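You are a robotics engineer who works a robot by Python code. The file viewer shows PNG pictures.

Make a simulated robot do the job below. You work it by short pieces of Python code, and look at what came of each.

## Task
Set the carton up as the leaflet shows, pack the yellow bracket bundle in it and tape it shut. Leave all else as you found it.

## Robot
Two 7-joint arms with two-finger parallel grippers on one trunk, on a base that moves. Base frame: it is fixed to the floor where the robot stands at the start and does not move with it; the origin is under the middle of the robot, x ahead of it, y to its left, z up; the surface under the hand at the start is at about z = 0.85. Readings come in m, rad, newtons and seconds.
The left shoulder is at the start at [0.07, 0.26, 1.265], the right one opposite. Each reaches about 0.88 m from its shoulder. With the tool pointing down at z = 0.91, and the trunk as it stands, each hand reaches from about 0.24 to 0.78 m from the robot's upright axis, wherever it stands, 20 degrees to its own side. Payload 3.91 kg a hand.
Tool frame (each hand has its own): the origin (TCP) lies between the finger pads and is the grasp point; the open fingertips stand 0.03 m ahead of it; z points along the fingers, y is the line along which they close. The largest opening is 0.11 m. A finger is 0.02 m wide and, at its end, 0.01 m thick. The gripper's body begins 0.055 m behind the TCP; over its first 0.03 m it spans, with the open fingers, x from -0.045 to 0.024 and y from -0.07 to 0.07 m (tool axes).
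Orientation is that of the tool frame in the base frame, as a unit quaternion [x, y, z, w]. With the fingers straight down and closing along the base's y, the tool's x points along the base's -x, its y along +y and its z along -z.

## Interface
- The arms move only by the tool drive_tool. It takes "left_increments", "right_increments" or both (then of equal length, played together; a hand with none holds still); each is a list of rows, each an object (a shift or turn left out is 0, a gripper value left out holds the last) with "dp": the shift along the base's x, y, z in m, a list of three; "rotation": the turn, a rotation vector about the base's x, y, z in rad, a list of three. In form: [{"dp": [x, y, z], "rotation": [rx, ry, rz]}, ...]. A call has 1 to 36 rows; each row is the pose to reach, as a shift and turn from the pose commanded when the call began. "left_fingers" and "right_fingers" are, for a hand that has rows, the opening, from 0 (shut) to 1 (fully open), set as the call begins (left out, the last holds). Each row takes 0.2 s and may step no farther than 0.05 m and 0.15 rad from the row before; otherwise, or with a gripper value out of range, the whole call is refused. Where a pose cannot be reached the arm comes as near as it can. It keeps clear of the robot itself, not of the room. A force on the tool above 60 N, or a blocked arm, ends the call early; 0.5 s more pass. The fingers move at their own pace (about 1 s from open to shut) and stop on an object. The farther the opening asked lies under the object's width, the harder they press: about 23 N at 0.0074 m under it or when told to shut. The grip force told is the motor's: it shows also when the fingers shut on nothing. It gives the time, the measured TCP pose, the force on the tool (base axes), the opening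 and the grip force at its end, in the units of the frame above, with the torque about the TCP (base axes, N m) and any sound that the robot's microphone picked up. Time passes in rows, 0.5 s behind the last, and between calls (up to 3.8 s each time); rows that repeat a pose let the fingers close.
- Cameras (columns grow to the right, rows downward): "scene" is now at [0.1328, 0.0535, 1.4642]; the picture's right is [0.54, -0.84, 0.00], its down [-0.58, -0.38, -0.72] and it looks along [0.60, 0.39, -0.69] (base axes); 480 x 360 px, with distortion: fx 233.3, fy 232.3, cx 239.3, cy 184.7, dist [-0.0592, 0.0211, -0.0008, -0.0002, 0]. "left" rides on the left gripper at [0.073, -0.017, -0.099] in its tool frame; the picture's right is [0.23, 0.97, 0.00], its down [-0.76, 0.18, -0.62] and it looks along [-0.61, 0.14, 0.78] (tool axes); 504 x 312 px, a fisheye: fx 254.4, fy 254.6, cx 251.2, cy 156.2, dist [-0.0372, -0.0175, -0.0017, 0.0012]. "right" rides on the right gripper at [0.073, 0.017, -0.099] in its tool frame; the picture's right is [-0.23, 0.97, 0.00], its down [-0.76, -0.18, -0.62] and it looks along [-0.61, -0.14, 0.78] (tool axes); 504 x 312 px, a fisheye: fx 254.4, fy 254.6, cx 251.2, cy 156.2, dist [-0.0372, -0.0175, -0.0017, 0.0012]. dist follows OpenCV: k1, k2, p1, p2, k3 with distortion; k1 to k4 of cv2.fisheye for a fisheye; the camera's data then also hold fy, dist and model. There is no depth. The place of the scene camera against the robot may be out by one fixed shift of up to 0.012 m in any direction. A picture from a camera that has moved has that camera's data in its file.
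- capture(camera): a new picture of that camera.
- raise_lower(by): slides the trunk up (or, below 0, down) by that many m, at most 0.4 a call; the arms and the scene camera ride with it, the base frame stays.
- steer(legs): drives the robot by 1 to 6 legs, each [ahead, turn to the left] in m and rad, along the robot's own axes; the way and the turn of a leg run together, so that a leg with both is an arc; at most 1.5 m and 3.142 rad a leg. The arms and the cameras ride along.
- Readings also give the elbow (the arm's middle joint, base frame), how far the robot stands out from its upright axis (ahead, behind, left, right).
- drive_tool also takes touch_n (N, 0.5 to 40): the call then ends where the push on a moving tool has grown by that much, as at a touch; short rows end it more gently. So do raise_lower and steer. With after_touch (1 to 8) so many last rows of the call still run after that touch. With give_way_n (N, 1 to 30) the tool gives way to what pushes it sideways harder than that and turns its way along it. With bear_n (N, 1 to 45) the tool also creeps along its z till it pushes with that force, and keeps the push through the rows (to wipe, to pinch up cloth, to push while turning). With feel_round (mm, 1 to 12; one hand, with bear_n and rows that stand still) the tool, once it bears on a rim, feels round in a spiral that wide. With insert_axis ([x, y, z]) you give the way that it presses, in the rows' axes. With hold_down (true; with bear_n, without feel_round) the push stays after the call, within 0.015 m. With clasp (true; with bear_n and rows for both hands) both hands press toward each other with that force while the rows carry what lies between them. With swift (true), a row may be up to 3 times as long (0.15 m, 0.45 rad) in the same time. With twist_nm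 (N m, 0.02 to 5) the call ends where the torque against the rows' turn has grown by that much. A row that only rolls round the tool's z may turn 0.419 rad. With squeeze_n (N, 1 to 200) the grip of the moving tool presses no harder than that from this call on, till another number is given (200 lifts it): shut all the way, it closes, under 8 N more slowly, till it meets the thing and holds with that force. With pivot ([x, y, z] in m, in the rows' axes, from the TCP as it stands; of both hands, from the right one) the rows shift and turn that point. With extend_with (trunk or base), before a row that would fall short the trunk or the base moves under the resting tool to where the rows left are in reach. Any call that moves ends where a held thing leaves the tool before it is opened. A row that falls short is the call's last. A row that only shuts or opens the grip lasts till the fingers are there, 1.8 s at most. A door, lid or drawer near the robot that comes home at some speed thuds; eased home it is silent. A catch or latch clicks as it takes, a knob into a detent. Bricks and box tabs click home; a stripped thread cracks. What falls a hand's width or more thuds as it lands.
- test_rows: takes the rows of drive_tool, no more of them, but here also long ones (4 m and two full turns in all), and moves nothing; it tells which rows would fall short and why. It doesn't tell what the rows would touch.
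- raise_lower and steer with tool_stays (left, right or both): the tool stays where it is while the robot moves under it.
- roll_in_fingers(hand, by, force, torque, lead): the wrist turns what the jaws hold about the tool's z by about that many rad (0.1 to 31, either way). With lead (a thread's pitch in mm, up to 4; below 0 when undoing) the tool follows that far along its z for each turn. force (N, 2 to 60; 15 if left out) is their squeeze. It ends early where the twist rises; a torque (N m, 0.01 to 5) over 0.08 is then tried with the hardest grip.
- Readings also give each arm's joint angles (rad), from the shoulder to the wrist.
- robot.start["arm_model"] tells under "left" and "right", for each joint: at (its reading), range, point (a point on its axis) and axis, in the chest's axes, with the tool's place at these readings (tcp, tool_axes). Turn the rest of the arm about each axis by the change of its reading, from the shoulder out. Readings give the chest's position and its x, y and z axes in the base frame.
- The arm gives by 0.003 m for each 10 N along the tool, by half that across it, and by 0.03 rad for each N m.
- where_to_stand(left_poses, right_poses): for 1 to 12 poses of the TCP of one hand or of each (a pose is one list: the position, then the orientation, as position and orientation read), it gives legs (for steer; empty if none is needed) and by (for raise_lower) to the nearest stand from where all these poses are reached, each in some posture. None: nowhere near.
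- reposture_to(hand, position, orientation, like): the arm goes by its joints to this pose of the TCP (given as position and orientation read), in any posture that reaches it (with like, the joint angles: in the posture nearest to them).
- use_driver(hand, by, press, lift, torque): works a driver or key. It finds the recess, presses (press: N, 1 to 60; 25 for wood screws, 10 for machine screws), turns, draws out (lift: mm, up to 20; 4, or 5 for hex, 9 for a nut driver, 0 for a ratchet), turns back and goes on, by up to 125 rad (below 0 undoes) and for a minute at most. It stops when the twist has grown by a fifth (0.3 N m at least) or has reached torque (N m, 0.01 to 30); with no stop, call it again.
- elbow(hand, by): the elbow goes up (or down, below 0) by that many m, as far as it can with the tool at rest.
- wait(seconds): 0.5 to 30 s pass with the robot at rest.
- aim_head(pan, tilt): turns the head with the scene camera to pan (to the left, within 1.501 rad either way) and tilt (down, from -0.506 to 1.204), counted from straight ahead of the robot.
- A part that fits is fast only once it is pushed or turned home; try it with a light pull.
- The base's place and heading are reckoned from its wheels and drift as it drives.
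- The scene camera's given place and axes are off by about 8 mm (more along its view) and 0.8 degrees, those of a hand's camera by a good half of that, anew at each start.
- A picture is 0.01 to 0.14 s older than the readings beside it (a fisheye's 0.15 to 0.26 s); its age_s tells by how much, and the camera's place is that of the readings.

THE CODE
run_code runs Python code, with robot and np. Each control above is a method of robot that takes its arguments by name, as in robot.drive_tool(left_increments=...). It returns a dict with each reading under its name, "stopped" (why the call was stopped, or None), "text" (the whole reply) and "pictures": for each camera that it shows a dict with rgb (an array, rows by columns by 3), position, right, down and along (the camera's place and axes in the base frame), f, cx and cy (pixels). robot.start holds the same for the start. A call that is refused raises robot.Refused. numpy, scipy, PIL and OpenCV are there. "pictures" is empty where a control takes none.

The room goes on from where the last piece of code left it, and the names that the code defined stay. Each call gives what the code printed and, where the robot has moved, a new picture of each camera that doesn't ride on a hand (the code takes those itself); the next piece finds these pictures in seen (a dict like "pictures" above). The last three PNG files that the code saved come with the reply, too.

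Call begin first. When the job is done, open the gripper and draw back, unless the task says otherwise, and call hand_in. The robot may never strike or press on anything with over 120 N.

Request:
begin()

```text
The code runs in /workdir/runs/start0.
time: 0.0
left_position: [0.4039, 0.4176, 1.0387]
left_orientation: [-0.001, 1.0, 0.0, 0.0]
left_contact_force: [0.6, 0.7, -0.7]
left_ft_torque: [0.02, -0.03, -0.03]
left_opening: 0.1099
left_gripper_force: 0.1
left_joint angles: [-0.705, 2.257, 0.387, 2.196, -0.93, 0.171, 2.623]
left_elbow: [0.2567, 0.5459, 1.4349]
right_position: [0.3142, 0.0383, 1.1211]
right_orientation: [0.0, 1.0, -0.001, 0.0]
right_contact_force: [-0.5, -0.3, 0.7]
right_ft_torque: [0.01, 0.03, 0.01]
right_opening: 0.11
right_gripper_force: 0.0
right_joint angles: [2.096, -0.126, -1.607, 2.114, -1.197, 0.386, -2.409]
right_elbow: [0.3923, -0.183, 1.4471]
trunk travel left (down, up): [-0.775, 0.165]
robot x, y, heading: [-0.0022, 0.0013, -0.001]
stands out: [0.476, 0.284, 0.63, 0.323]
chest position: [-0.0007, 0.001, 1.2652]
chest axes: [[1.0, 0.0, -0.0001], [0.0, 1.0, -0.0002], [0.0001, 0.0002, 1.0]]
head pan, tilt: [0.572, 0.768]
at 0 s; pictures: scene
```

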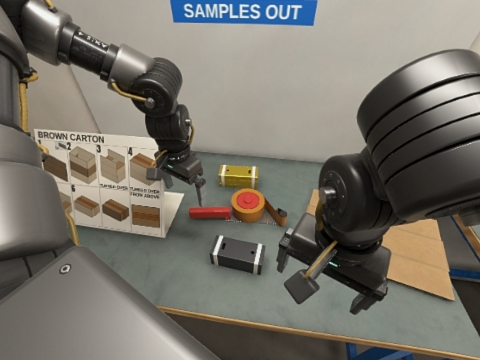

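```python
from PIL import Image
import cv2, json
print(robot.start.keys())
print(robot.start['arm_model'])
def save(p,name,s=2):
    im=Image.fromarray(np.asarray(p['rgb']).astype(np.uint8))
    im=im.resize((im.width*s,im.height*s),Image.LANCZOS); im.save(name)
for c in ['scene','left','right']:
    r=robot.capture(camera=c)
    p=r['pictures'][c]
    print({k:v for k,v in p.items() if k!='rgb'})
    save(p,c+'.png',3 if c=='scene' else 2)
print(r['text'])
```

```text
dict_keys(['stopped', 'text', 'time', 'left_position', 'left_orientation', 'left_contact_force', 'left_ft_torque', 'left_opening', 'left_gripper_force', 'left_joint angles', 'left_elbow', 'right_position', 'right_orientation', 'right_contact_force', 'right_ft_torque', 'right_opening', 'right_gripper_force', 'right_joint angles', 'right_elbow', 'trunk travel left (down, up)', 'robot x, y, heading', 'stands out', 'chest position', 'chest axes', 'head pan, tilt', 'pictures', 'arm_model'])
{'left': {'at': [-0.70511, 2.25636, 0.38694, 2.1965, -0.93078, 0.17034, 2.6241], 'range': [[-1.15192, 2.96706], [-0.40143, 2.56563], [-2.56563, 2.56563], [0.03491, 2.51327], [-1.46608, 1.46608], [-2.00713, 2.00713], [-3.00197, 3.00197]], 'point': [[0.0698, 0.1875, 0.0001], [0.0698, 0.2599, 0.0001], [0.1164, 0.3477, 0.0549], [0.2528, 0.5453, 0.1709], [0.3919, 0.4103, 0.0396], [0.4033, 0.4169, -0.0368], [0.4033, 0.4169, -0.0918]], 'axis': [[0.0, -1.0, -0.0002], [0.7616, 0.0002, -0.6481], [-0.4103, -0.774, -0.4823], [-0.1772, 0.5864, -0.7904], [-0.8564, -0.4875, -0.1698], [-0.4948, 0.869, 0.0002], [-0.0001, -0.0003, 1.0]], 'slides': [False, False, False, False, False, False, False], 'tcp': [0.4033, 0.4169, -0.2268], 'tool_axes': [[-1.0, -0.0001, -0.0001], [-0.0001, 1.0, 0.0003], [0.0001, 0.0003, -1.0]]}, 'right': {'at': [2.09631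, -0.12531, -1.6078, 2.11412, -1.19695, 0.38642, -2.40803], 'range': [[-1.15192, 2.96706], [-0.40143, 2.56563], [-2.56563, 2.56563], [0.03491, 2.51327], [-1.46608, 1.46608], [-2.00713, 2.00713], [-3.00197, 3.00197]], 'point': [[0.0698, -0.1881, 0.0], [0.0698, -0.2604, 0.0], [0.1672, -0.2463, 0.0565], [0.3918, -0.1825, 0.1855], [0.2924, 0.0187, 0.1187], [0.3141, 0.0383, 0.0469], [0.3142, 0.0383, -0.0081]], 'axis': [[0.0, -1.0, -0.0002], [0.5017, 0.0002, -0.865], [0.8582, 0.1248, 0.4978], [-0.5054, 0.0365, 0.8621], [0.6884, 0.6195, 0.3773], [-0.6689, 0.7433, 0.0], [0.0003, 0.0003, -1.0]], 'slides': [False, False, False, False, False, False, False], 'tcp': [0.3142, 0.0383, -0.1431], 'tool_axes': [[-1.0, 0.0008, -0.0003], [0.0008, 1.0, 0.0003], [0.0003, 0.0003, -1.0]]}}
{'position': array([0.1328, 0.0535, 1.4642]), 'right': array([ 5.413e-01, -8.408e-01,  1.000e-04]), 'down': array([-0.584 , -0.3761, -0.7194]), 'along': array([ 0.6049,  0.3893, -0.6946]), 'f': 233.3, 'cx': 239.3, 'cy': 184.7, 'fy': 232.3, 'dist': array([-0.0592,  0.0211, -0.0008, -0.0002,  0.    ]), 'model': 'radial', 'age_s': 0.044}
{'position': array([0.3282, 0.4005, 1.1346]), 'right': array([-2.273e-01,  9.738e-01, -2.000e-04]), 'down': array([0.7621, 0.1781, 0.6224]), 'along': array([ 0.6062,  0.1413, -0.7827]), 'f': 254.4, 'cx': 251.2, 'cy': 156.2, 'fy': 254.6, 'dist': array([-0.0372, -0.0175, -0.0017,  0.0012]), 'model': 'fisheye', 'age_s': 0.214}
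{'position': array([0.2417, 0.055 , 1.2188]), 'right': array([2.271e-01, 9.739e-01, 7.000e-04]), 'down': array([ 0.7613, -0.178 ,  0.6235]), 'along': array([ 0.6073, -0.1409, -0.7818]), 'f': 254.4, 'cx': 251.2, 'cy': 156.2, 'fy': 254.6, 'dist': array([-0.0372, -0.0175, -0.0017,  0.0012]), 'model': 'fisheye', 'age_s': 0.24}
taken
at 0 s; pictures: scene.png, left.png, right.png
```

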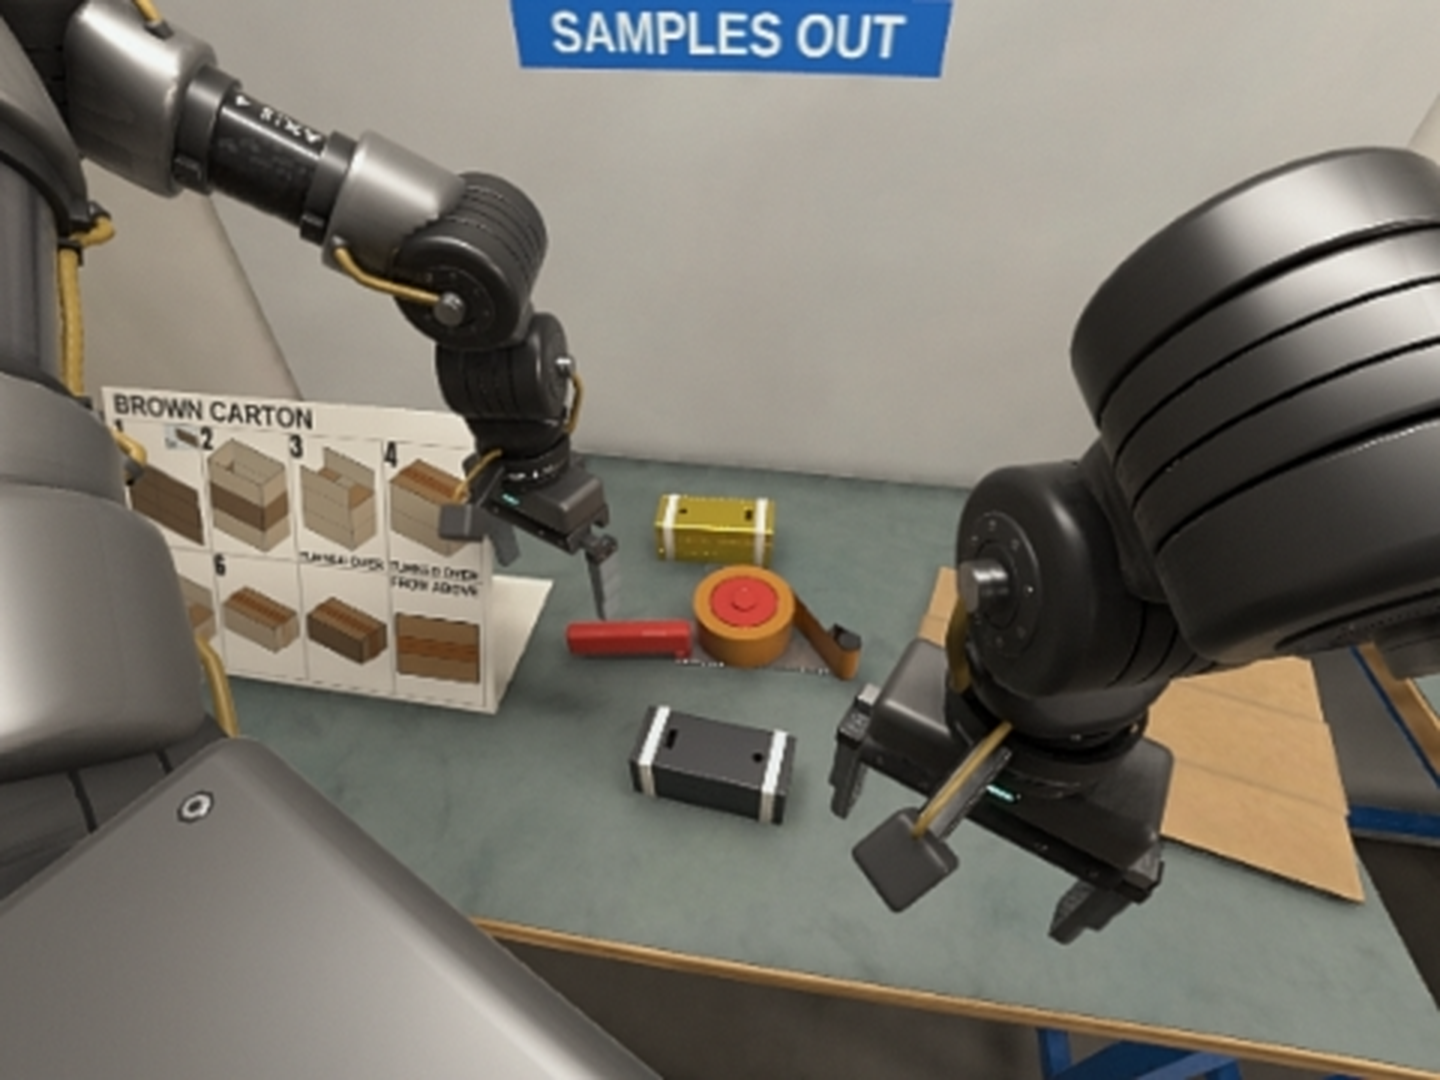

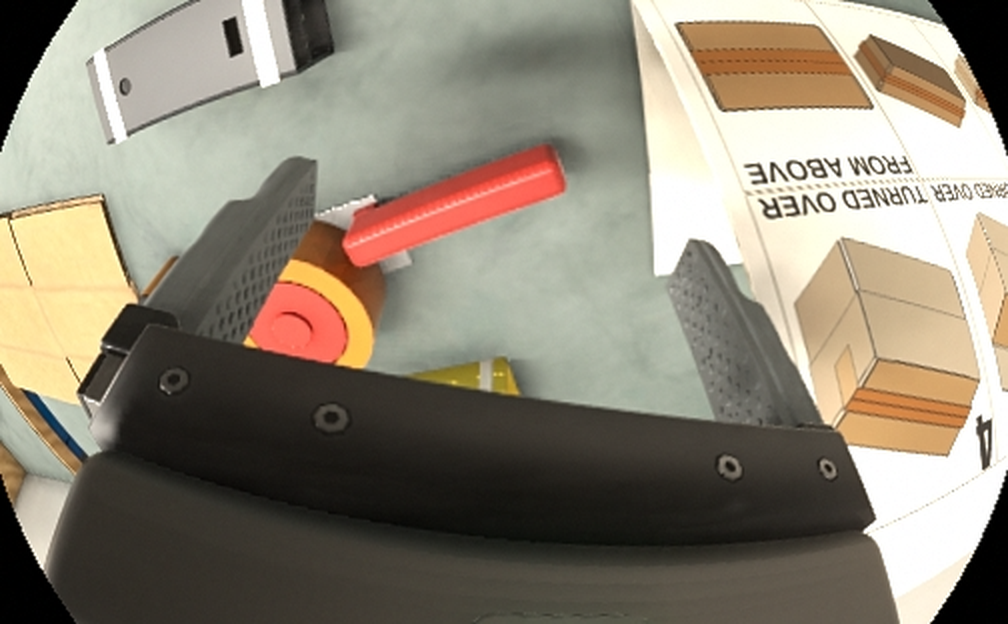

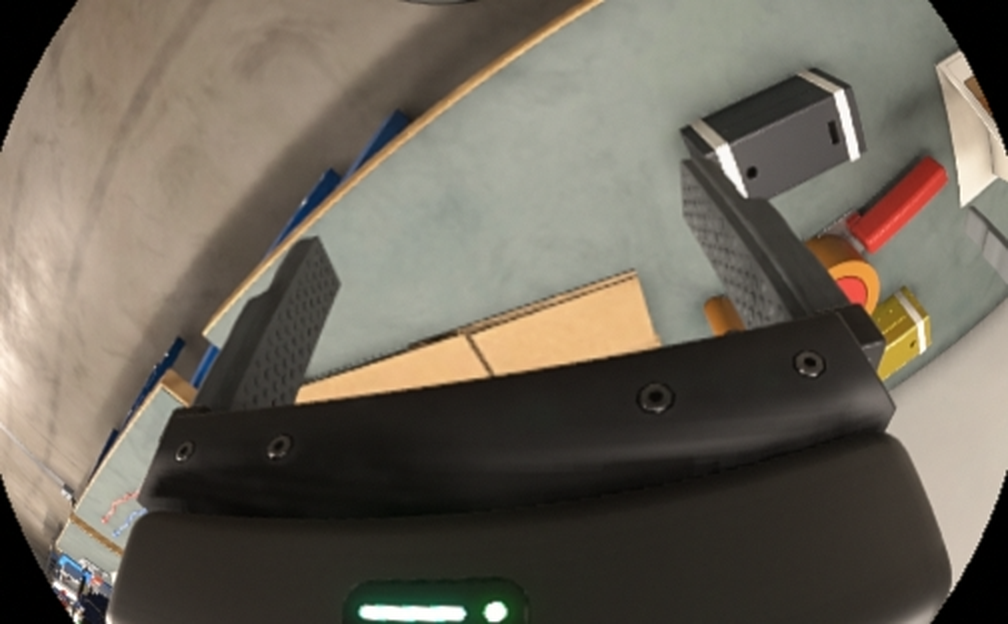

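```python
from scipy.spatial.transform import Rotation as Rot
np.set_printoptions(precision=4,suppress=True,linewidth=150)
def proj(p,P):
    P=np.asarray(P,float); sh=P.shape[:-1]; P=P.reshape(-1,3)-p['position']
    x=P@p['right']; y=P@p['down']; z=P@p['along']; d=p['dist']
    if p['model']=='fisheye':
        r=np.hypot(x,y)+1e-12; th=np.arctan2(r,z)
        td=th*(1+d[0]*th**2+d[1]*th**4+d[2]*th**6+d[3]*th**8)
        u=td*x/r; v=td*y/r; bad=th>1.35
    else:
        zz=np.where(z>1e-3,z,1e-3); a=x/zz; b=y/zz; r2=a*a+b*b
        k=1+d[0]*r2+d[1]*r2**2+d[4]*r2**3
        u=a*k+2*d[2]*a*b+d[3]*(r2+2*a*a); v=b*k+d[2]*(r2+2*b*b)+2*d[3]*a*b; bad=(z<1e-3)|(r2>3)
    o=np.stack([u*p['f']+p['cx'],v*p['fy']+p['cy']],-1); o[bad]=-1000
    return o.reshape(sh+(2,))
def ray(p,u,v):
    K=np.array([[p['f'],0,p['cx']],[0,p['fy'],p['cy']],[0,0,1.]])
    pt=np.array([[[u,v]]],float)
    if p['model']=='fisheye':
        a=(u-p['cx'])/p['f']; b=(v-p['cy'])/p['fy']; td=np.hypot(a,b)+1e-12; th=td; d=p['dist']
        for i in range(30): th=td/(1+d[0]*th**2+d[1]*th**4+d[2]*th**6+d[3]*th**8)
        c=np.array([np.sin(th)*a/td,np.sin(th)*b/td,np.cos(th)])
    else:
        a,b=cv2.undistortPoints(pt,K,np.array(p['dist']))[0,0]; c=np.array([a,b,1])
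    w=c[0]*p['right']+c[1]*p['down']+c[2]*p['along']; return w/np.linalg.norm(w)
def onz(p,u,v,z=0.85,s=1):
    if s!=1: u=(u+.5)/s-.5; v=(v+.5)/s-.5
    w=ray(p,u,v); return p['position']+w*(z-p['position'][2])/w[2]
def tri(obs):
    A=np.zeros((3,3)); b=np.zeros(3); L=[]
    for p,u,v,s in obs:
        w=ray(p,(u+.5)/s-.5,(v+.5)/s-.5); M=np.eye(3)-np.outer(w,w); A+=M; b+=M@p['position']; L.append((M,p['position']))
    X=np.linalg.solve(A,b); return X,[round(float(np.linalg.norm(M@(X-o))),4) for M,o in L]
def planeview(p,O,ex,ey,w,h,res=0.001):
    # O = top-left
    jj,ii=np.meshgrid(np.arange(int(w/res)),np.arange(int(h/res)))
    P=np.asarray(O)+jj[...,None]*res*np.asarray(ex)+ii[...,None]*res*np.asarray(ey)
    uv=proj(p,P).astype(np.float32)
    return cv2.remap(np.asarray(p['rgb']).astype(np.uint8),uv[...,0],uv[...,1],cv2.INTER_CUBIC)
def top(p,name,x0=0.1,x1=0.9,y0=-0.4,y1=0.9,z=0.85,res=0.001,grid=0.1):
    im=planeview(p,[x1,y1,z],[0,-1,0],[-1,0,0],y1-y0,x1-x0,res).copy()
    ov=im.copy()
    for x in np.arange(np.ceil(x0/grid)*grid,x1,grid):
        r=int(round((x1-x)/res)); cv2.line(ov,(0,r),(im.shape[1],r),(0,255,255),1); cv2.putText(im,'%.2f'%x,(2,r-2),0,0.45,(0,0,255),1)
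    for y in np.arange(np.ceil(y0/grid)*grid,y1,grid):
        c=int(round((y1-y)/res)); cv2.line(ov,(c,0),(c,im.shape[0]),(0,255,255),1); cv2.putText(im,'%.2f'%y,(c+2,12),0,0.45,(0,0,255),1)
    im=cv2.addWeighted(im,0.75,ov,0.25,0)
    Image.fromarray(im).save(name)
def cap(c): return robot.capture(camera=c)['pictures'][c]
ps=cap('scene'); top(ps,'t.png')
```

```text
at 0 s; pictures: t.png
```

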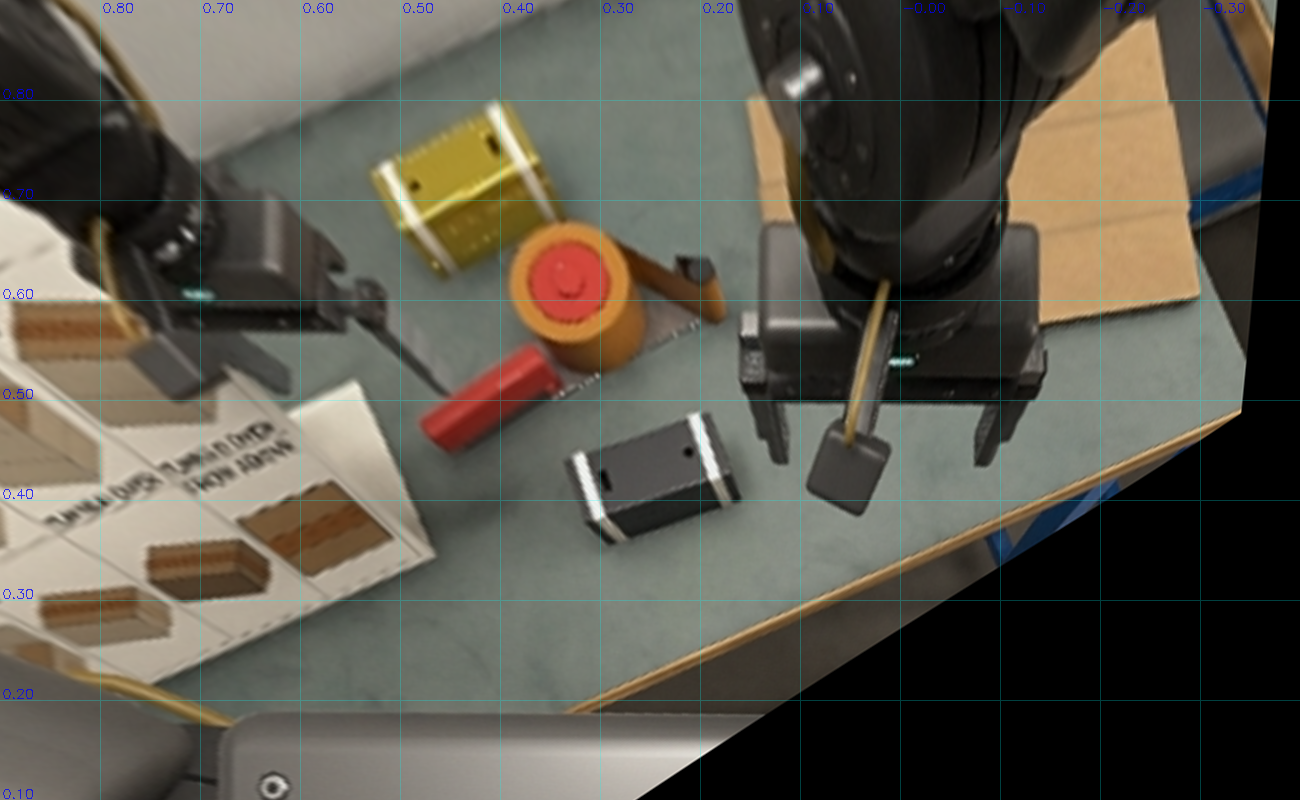

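```python
S=dict(robot.start)
def upd(r,show=True):
    global S
    for k,v in r.items():
        if k not in('pictures',): S[k]=v
    if show:
        s='t=%.1f stop=%s'%(S['time'],r.get('stopped'))
        for h in('left','right'):
            if h+'_position' in r: s+='\n %s p=%s F=%s T=%s op=%.4f gf=%.1f'%(h[0],np.array(r[h+'_position']),np.array(r[h+'_contact_force']),np.array(r[h+'_ft_torque']),r[h+'_opening'],r[h+'_gripper_force'])
        print(s)
        known=('time','left_','right_','trunk travel','robot x','stands out','chest','head pan')
        for l in r['text'].split('\n'):
            if not l.startswith(known): print('  >',l)
    return r
def pose(h): return np.array(S[h+'_position'],float),Rot.from_quat(S[h+'_orientation'])
def RZY(z,y):
    z=np.array(z,float); z/=np.linalg.norm(z); y=np.array(y,float); y-=z*(y@z); y/=np.linalg.norm(y)
    return Rot.from_matrix(np.stack([np.cross(y,z),y,z],1))
def mkrows(h,wps,dl=0.04,da=0.12,n=None):
    p0,R0=pose(h); pp,Rp=p0,R0; rows=[]
    for i,(p,R) in enumerate(wps):
        p=pp if p is None else np.array(p,float); R=Rp if R is None else R
        rv=(R*Rp.inv()).as_rotvec()
        k=max(1,int(np.ceil(max(np.linalg.norm(p-pp)/dl,np.linalg.norm(rv)/da)))) if n is None else n[i]
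        for j in range(1,k+1):
            t=j/k; rows.append({'dp':(pp+(p-pp)*t-p0).tolist(),'rotation':(Rot.from_rotvec(rv*t)*Rp*R0.inv()).as_rotvec().tolist()})
        pp,Rp=p,R
    return rows
def path(h,wps,f=None,dl=0.04,da=0.12,hold=0,show=True,**kw):
    rows=mkrows(h,wps,dl,da); rows+= [rows[-1]]*hold
    a={h+'_increments':rows}
    if f is not None: a[h+'_fingers']=f
    return upd(robot.drive_tool(**a,**kw),show)
def move(h,p=None,R=None,**kw): return path(h,[(p,R)],**kw)
def rel(h,d,**kw): return move(h,pose(h)[0]+np.array(d),None,**kw)
def test(h,wps):
    r=robot.test_rows(**{h+'_increments':mkrows(h,wps,0.1,0.3)}); print(r['text']); return r
def grip(h,f,n=6,**kw):
    return upd(robot.drive_tool(**{h+'_increments':[{'dp':[0,0,0]}]*n,h+'_fingers':f},**kw))
r=rel('left',[-0.05,-0.03,0.15]); print(r['text'])
r=move('right',[0.28,-0.33,1.15])
upd(robot.aim_head(pan=0.1,tilt=0.8))
ps=cap('scene'); save(ps,'a.png',3); top(ps,'t.png',x1=1.1,y0=-0.6,y1=0.7)
```

```text
t=1.6 stop=None
 l p=[0.352  0.3877 1.1895] F=[0.1 0.3 0.5] T=[-0.01  0.    0.02] op=0.1099 gf=0.1
 r p=[0.3141 0.0383 1.1211] F=[0.5 0.  0.7] T=[-0.01 -0.02  0.  ] op=0.1100 gf=0.1
  > left joints allow a turn about the tool's z of: [5.76, -0.175]
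time: 1.6
left_position: [0.352, 0.3877, 1.1895]
left_orientation: [-0.001, 1.0, 0.0, 0.001]
left_contact_force: [0.1, 0.3, 0.5]
left_ft_torque: [-0.01, 0.0, 0.02]
left_opening: 0.1099
left_gripper_force: 0.1
left_joint angles: [-0.225, 2.316, 0.438, 2.349, -1.086, 0.571, 2.749]
left_elbow: [0.1543, 0.5276, 1.5167]
right_position: [0.3141, 0.0383, 1.1211]
right_orientation: [0.001, 1.0, -0.001, 0.0]
right_contact_force: [0.5, 0.0, 0.7]
right_ft_torque: [-0.01, -0.02, 0.0]
right_opening: 0.11
right_gripper_force: 0.1
right_joint angles: [2.096, -0.126, -1.607, 2.114, -1.197, 0.387, -2.409]
right_elbow: [0.3923, -0.183, 1.4471]
left joints allow a turn about the tool's z of: [5.76, -0.175]
trunk travel left (down, up): [-0.775, 0.165]
robot x, y, heading: [-0.0022, 0.0013, -0.001]
stands out: [0.475, 0.284, 0.61, 0.324]
chest position: [-0.001, 0.0008, 1.2652]
chest axes: [[1.0, 0.0, 0.0001], [0.0, 1.0, 0.0], [-0.0001, 0.0, 1.0]]
head pan, tilt: [0.572, 0.768]
t=3.7 stop=None
 l p=[0.3528 0.388  1.1886] F=[-0.2 -0.2  0.8] T=[-0.03  0.   -0.02] op=0.1099 gf=0.0
 r p=[ 0.3011 -0.1028  1.1338] F=[ 0.3 -0.1  0.1] T=[ 0.02 -0.01 -0.01] op=0.1100 gf=0.0
  > right hand out of reach, approached as far as the arm can: row 4 (row 4: joint 4 at its end (1 is at the shoulder); short by 0.006 m and 0.0 rad)
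  > right joints allow a turn about the tool's z of: [5.411, -0.524]
t=5.0 stop=None
 l p=[0.3535 0.3873 1.1881] F=[-0.3  0.2 -0.2] T=[-0.03  0.02 -0.01] op=0.1099 gf=0.0
 r p=[ 0.3014 -0.1024  1.1326] F=[-0.2 -0.1 -0.2] T=[0.02 0.   0.02] op=0.1100 gf=0.1
at 5 s; pictures: scene, a.png, t.png
```

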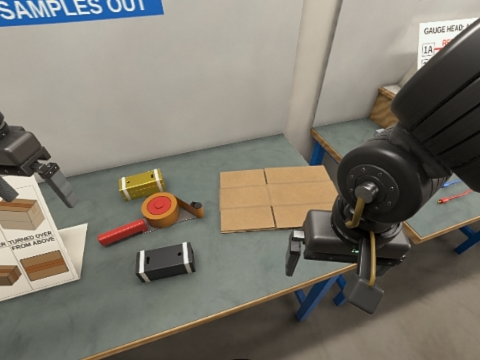

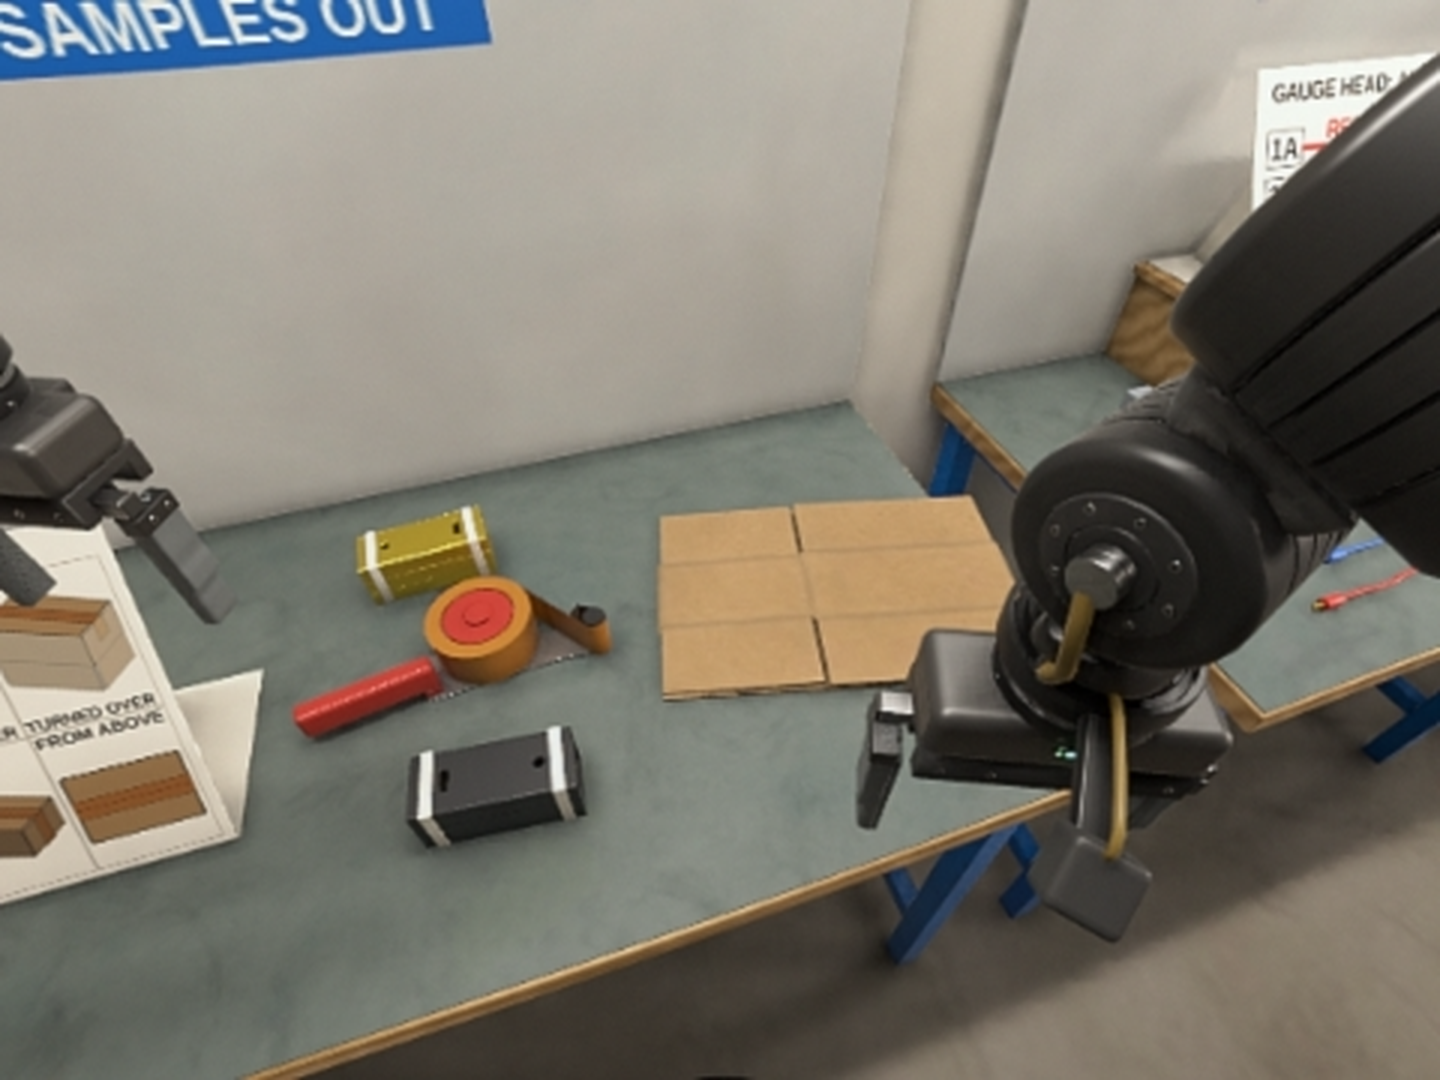

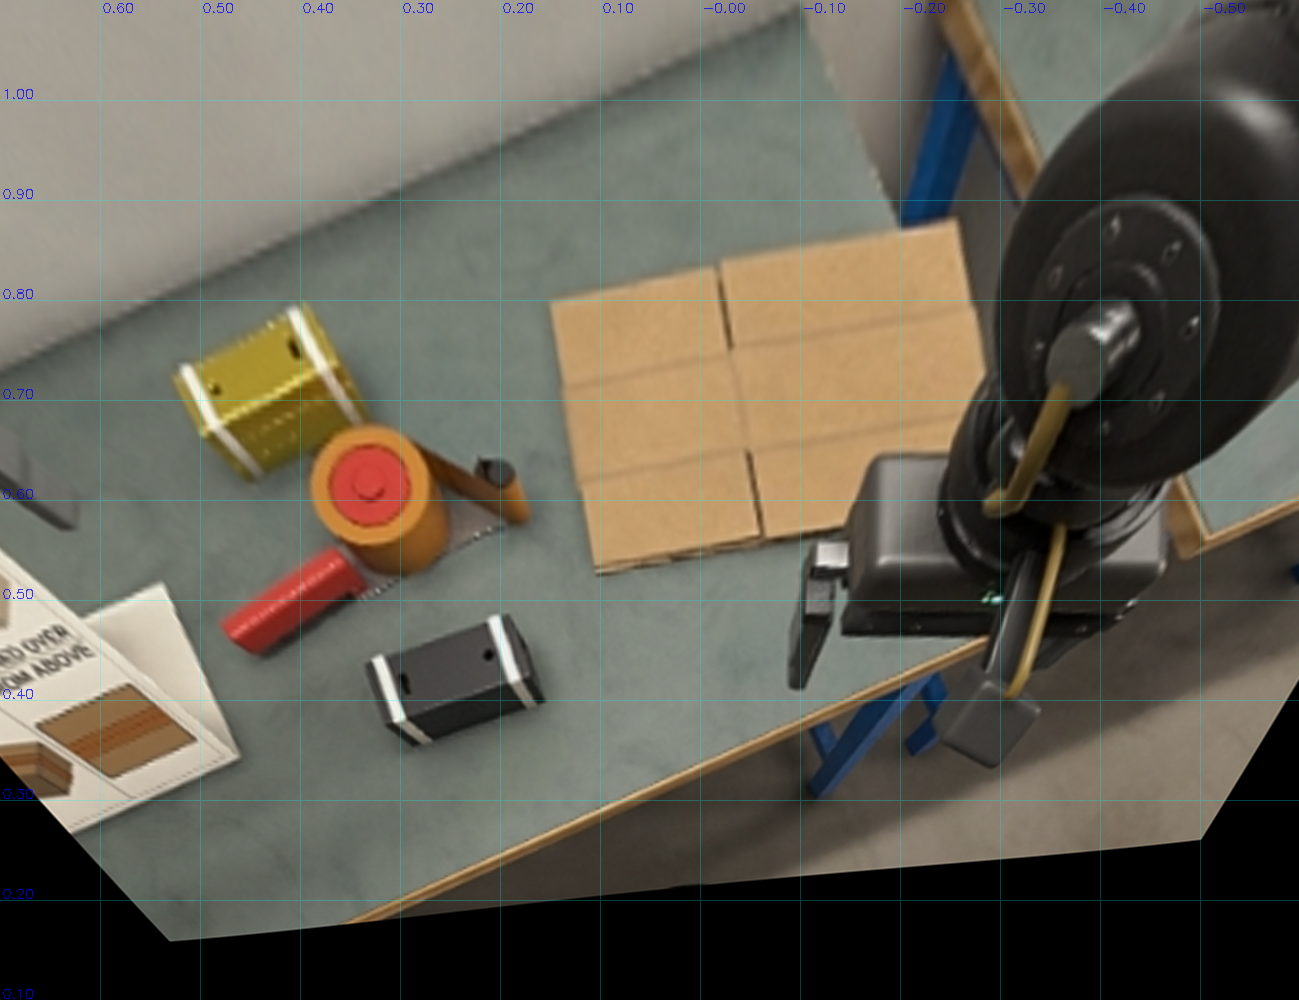

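```python
upd(robot.aim_head(pan=1.15,tilt=0.7))
ps=cap('scene'); save(ps,'a.png',3)
a=np.radians(24); H=np.array([np.cos(a),np.sin(a),0]); Lf=np.array([-np.sin(a),np.cos(a),0]); Z=np.array([0,0,1.])
for e in (45,55):
    er=np.radians(e)
    R=RZY(H*np.cos(er)-Z*np.sin(er),Lf)
    test('left',[([0.26,0.58,1.15],None),([0.24,0.6,1.04],R)])
```

```text
t=6.7 stop=None
 l p=[0.3534 0.3872 1.1881] F=[ 0.2  0.  -0.1] T=[0.02 0.02 0.03] op=0.1099 gf=0.1
 r p=[ 0.3013 -0.1024  1.1326] F=[-0.5 -0.1  0.4] T=[ 0.01 -0.01 -0.01] op=0.1100 gf=0.0
every row is in reach
every row is in reach
at 7 s; pictures: scene, a.png
```

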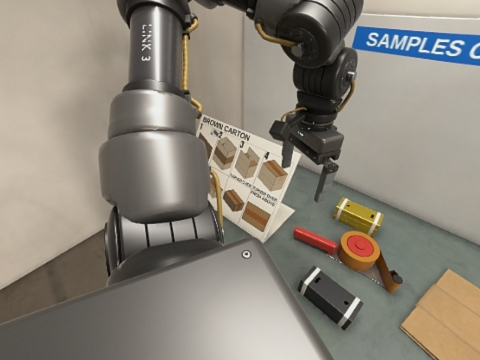

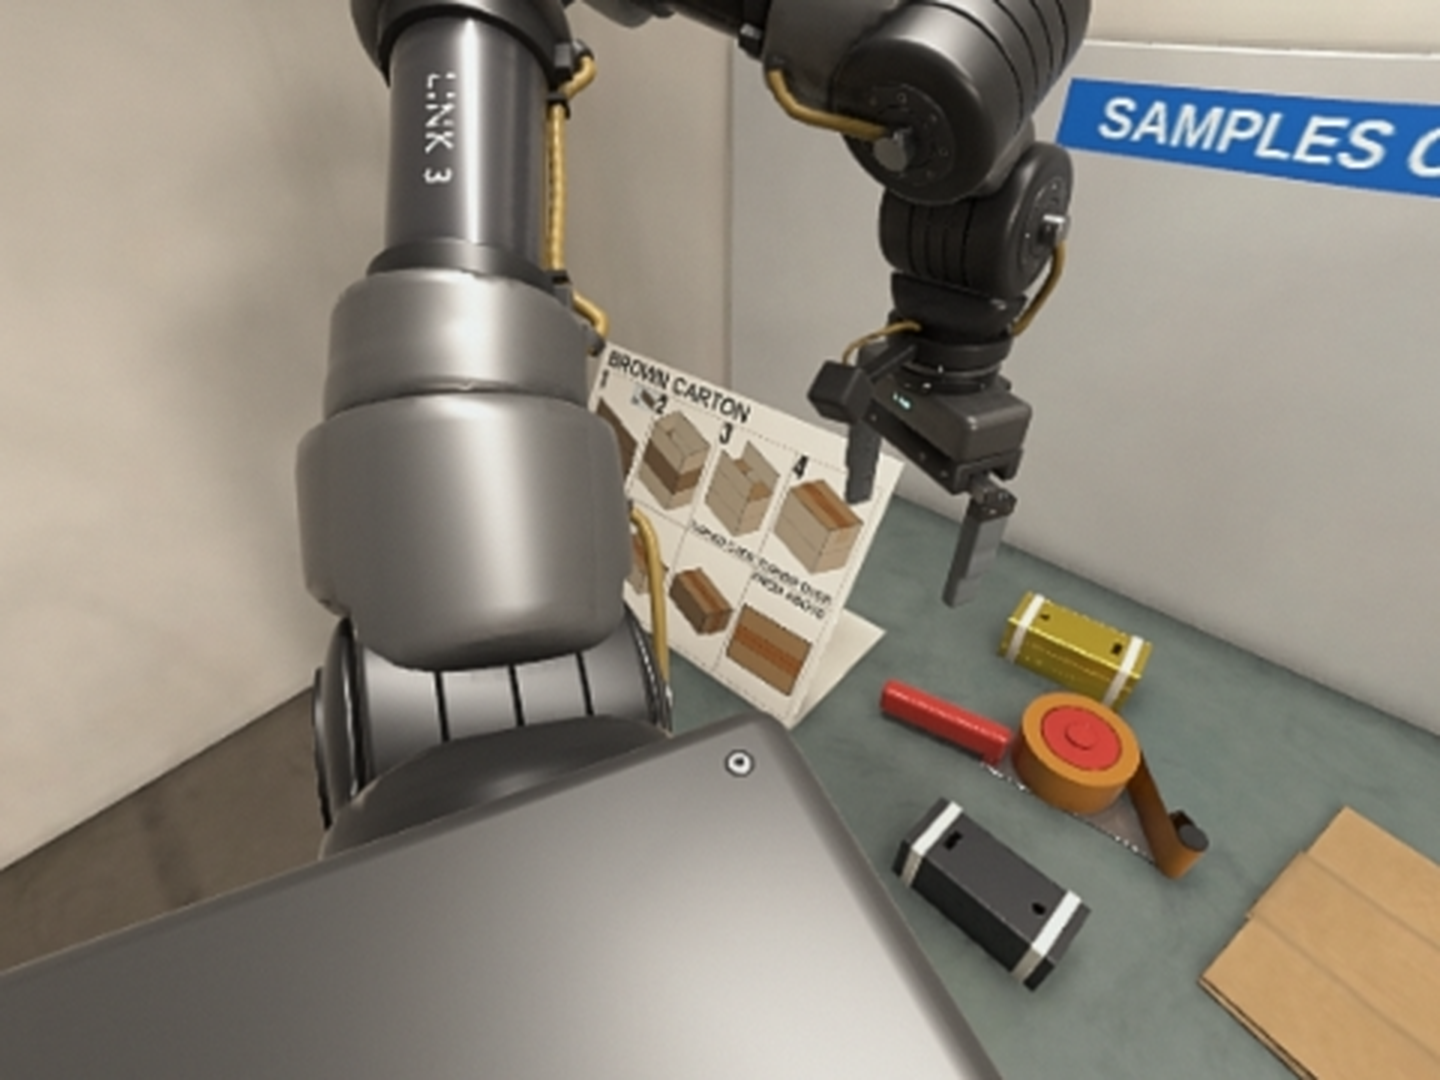

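```python
def onplane(p,u,v,O,n,s=1):
    w=ray(p,(u+.5)/s-.5,(v+.5)/s-.5); return p['position']+w*((np.array(O)-p['position'])@n)/(w@n)
B=onz(ps,789,728,s=3); print(B)
T=onplane(ps,905,462,B,Lf,3); print(T, (T-B)@H,np.linalg.norm(T-B))
up=(T-B)/np.linalg.norm(T-B); nn=np.cross(Lf,up)
TL=onplane(ps,607,343,B,nn,3); print(TL,(TL-B)@Lf,(TL-B)@up)
```

```text
[0.3438 0.472  0.85  ]
[0.4833 0.5342 1.1127] 0.1526942077590837 0.3038325554630782
[0.3088 0.9223 1.11  ] 0.42555298702263544 0.3007781415859317
at 7 s; pictures: none, as the robot has not moved
```

```python
CAM={'left':np.array([0.073,-0.017,-0.099]),'right':np.array([0.073,0.017,-0.099])}
CAL={'left':np.array([-0.61,0.14,0.78]),'right':np.array([-0.61,-0.14,0.78])}
CUP={'left':np.array([0.76,-0.18,0.62]),'right':np.array([0.76,0.18,0.62])}
def lookpose(h,target,R,d,ang=16):
    v=CAL[h]*np.cos(np.radians(ang))+CUP[h]*np.sin(np.radians(ang)); v/=np.linalg.norm(v)
    return np.array(target)-R.apply(v)*d-R.apply(CAM[h])
def leaf(p,name,res=0.0003):
    im=planeview(p,B+0.44*Lf+0.315*up,-Lf,-up,0.455,0.33,res); Image.fromarray(im).save(name)
er=np.radians(55); Rl=RZY(H*np.cos(er)-Z*np.sin(er),Lf)
C=B+0.212*Lf+0.14*up
P=lookpose('left',C,Rl,0.27); print(P,(P-B)@nn)
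r=path('left',[([0.26,0.55,1.17],None),(P,Rl)])
pl=cap('left'); save(pl,'a.png'); leaf(pl,'b.png')
```

```text
[0.224  0.6443 1.0773] -0.14824733650869695
t=9.7 stop=None
 l p=[0.2237 0.6438 1.0769] F=[0.5 0.6 0.8] T=[-0.01 -0.02 -0.02] op=0.1099 gf=0.0
 r p=[ 0.3012 -0.1024  1.1326] F=[ 0.4 -0.2  0.6] T=[-0.03 -0.01 -0.01] op=0.1100 gf=0.1
  > left joints allow a turn about the tool's z of: [4.887, -0.873]
at 10 s; pictures: scene, a.png, b.png
```

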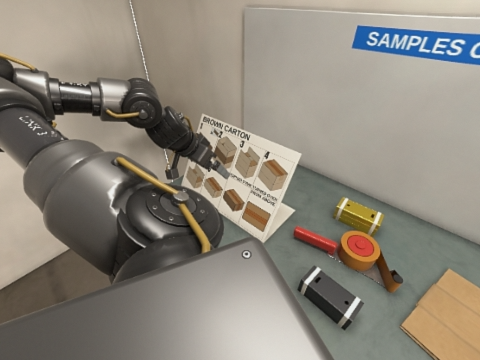

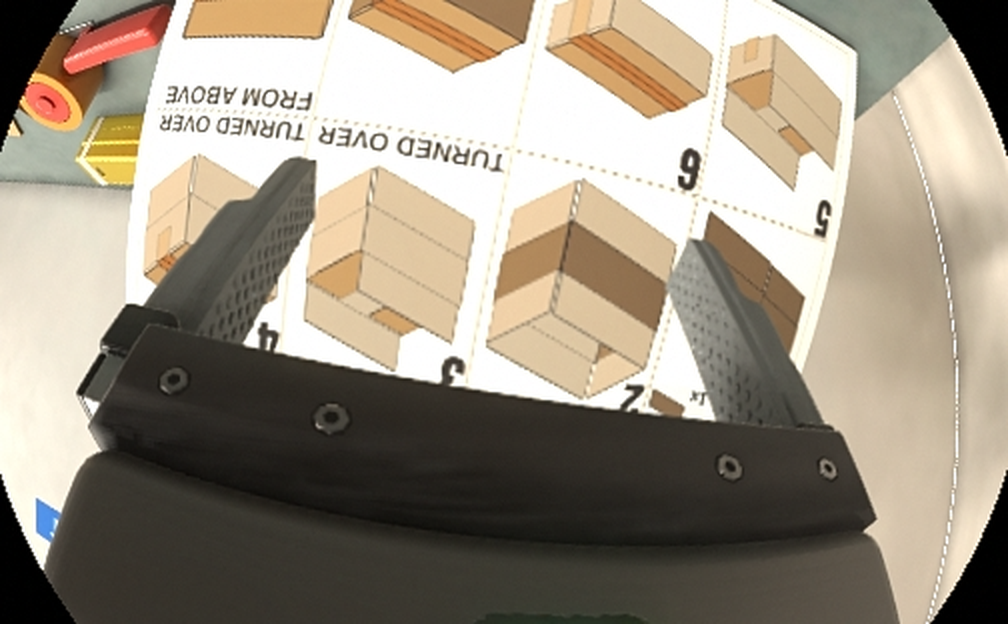

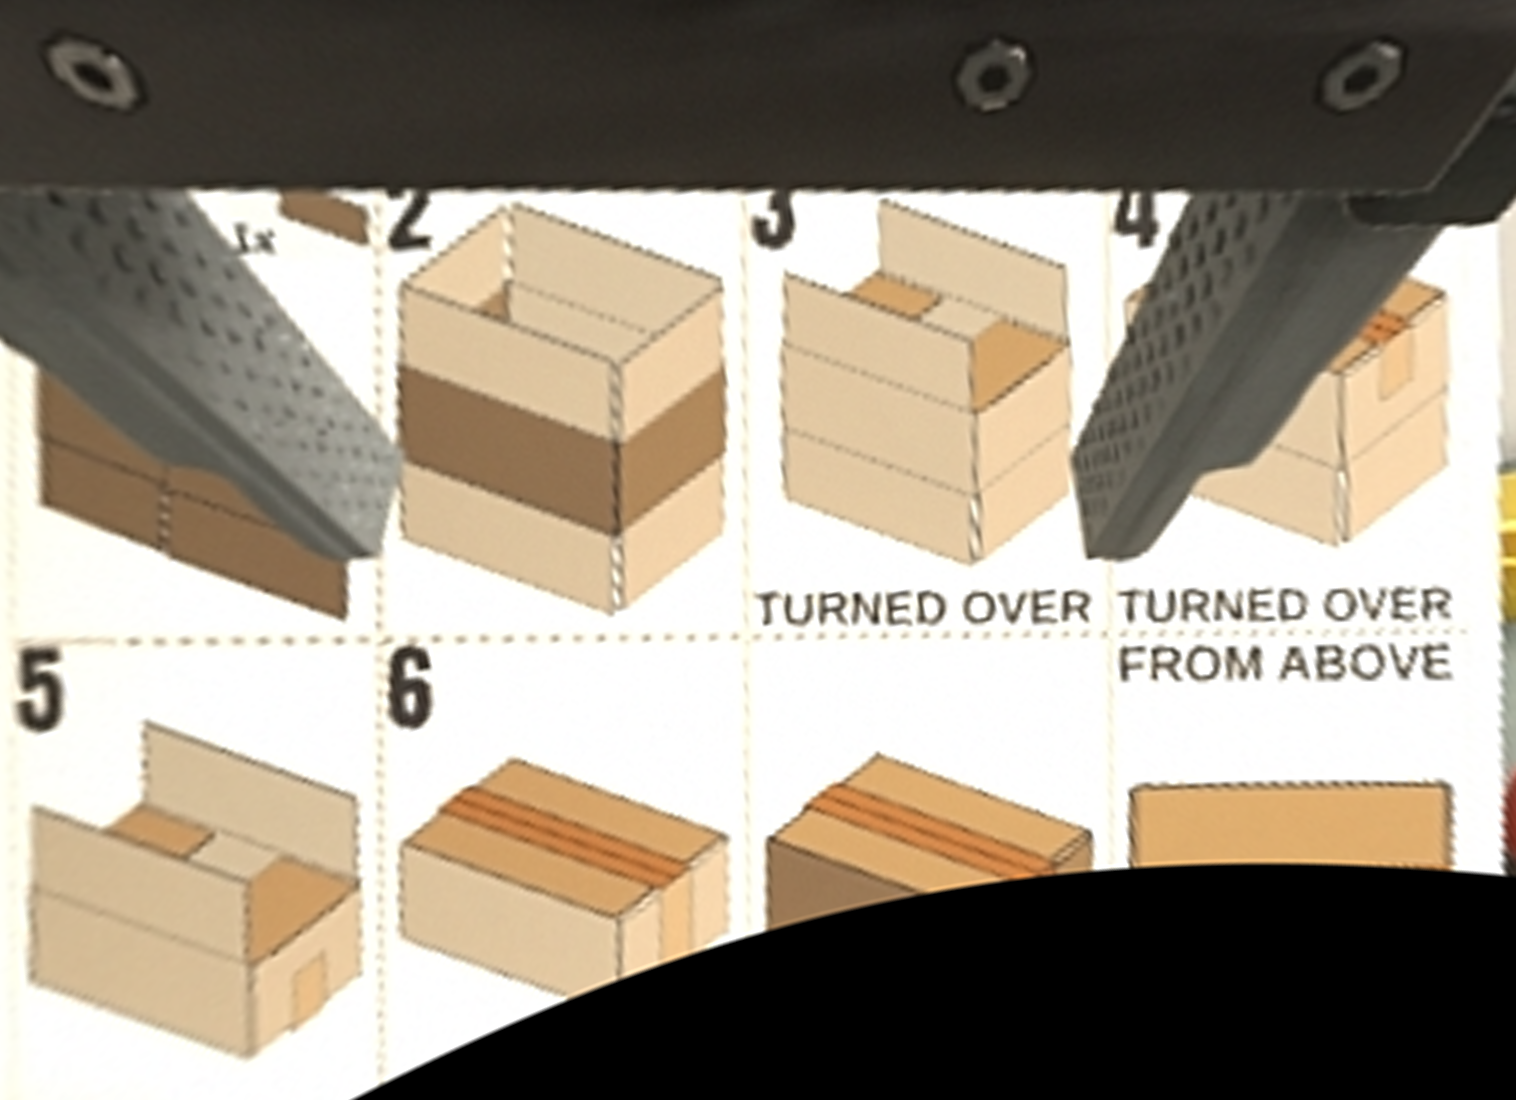

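```python
def leafc(p,name,c,w=0.24,h=0.17,res=0.00025):
    im=planeview(p,c+w/2*Lf+h/2*up,-Lf,-up,w,h,res); Image.fromarray(im).save(name)
for nm,(l,u) in zip('abc',[(0.35,0.21),(0.07,0.21),(0.19,0.075)]):
    C=B+l*Lf+u*up
    P=lookpose('left',C,Rl,0.195,20); print(P,(P-B)@nn)
    r=move('left',P,Rl,hold=2)
    pl=cap('left'); leafc(pl,nm+'.png',C,w=0.3)
```

```text
[0.2604 0.8217 1.1085] -0.07277027991188637
t=11.3 stop=None
 l p=[0.2609 0.8216 1.111 ] F=[-0.2  0.5 -0.3] T=[-0.01 -0.01  0.  ] op=0.1099 gf=0.1
 r p=[ 0.3003 -0.1034  1.1327] F=[-0.2  0.1  0.4] T=[0.02 0.01 0.02] op=0.1100 gf=0.1
  > left joints allow a turn about the tool's z of: [5.76, -1.571]
[0.3743 0.5659 1.1085] -0.07277027991188638
t=13.8 stop=None
 l p=[0.3738 0.5665 1.1069] F=[-0.4  0.5 -0.5] T=[-0.01  0.    0.02] op=0.1099 gf=0.1
 r p=[ 0.3015 -0.1036  1.1328] F=[-0.3  1.4  0.2] T=[ 0.    0.03 -0.02] op=0.1100 gf=0.0
  > left joints allow a turn about the tool's z of: [5.585, -0.349]
[0.2635 0.6479 0.9918] -0.07277027991188642
t=15.8 stop=None
 l p=[0.2629 0.6487 0.9896] F=[ 0.4 -0.4 -0.4] T=[-0.01  0.01 -0.01] op=0.1099 gf=0.1
 r p=[ 0.3011 -0.1033  1.133 ] F=[-0.1 -0.2 -0.2] T=[-0.03 -0.04  0.02] op=0.1100 gf=0.1
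  > left joints allow a turn about the tool's z of: [4.887, -1.047]
at 16 s; pictures: scene, a.png, b.png, c.png
```

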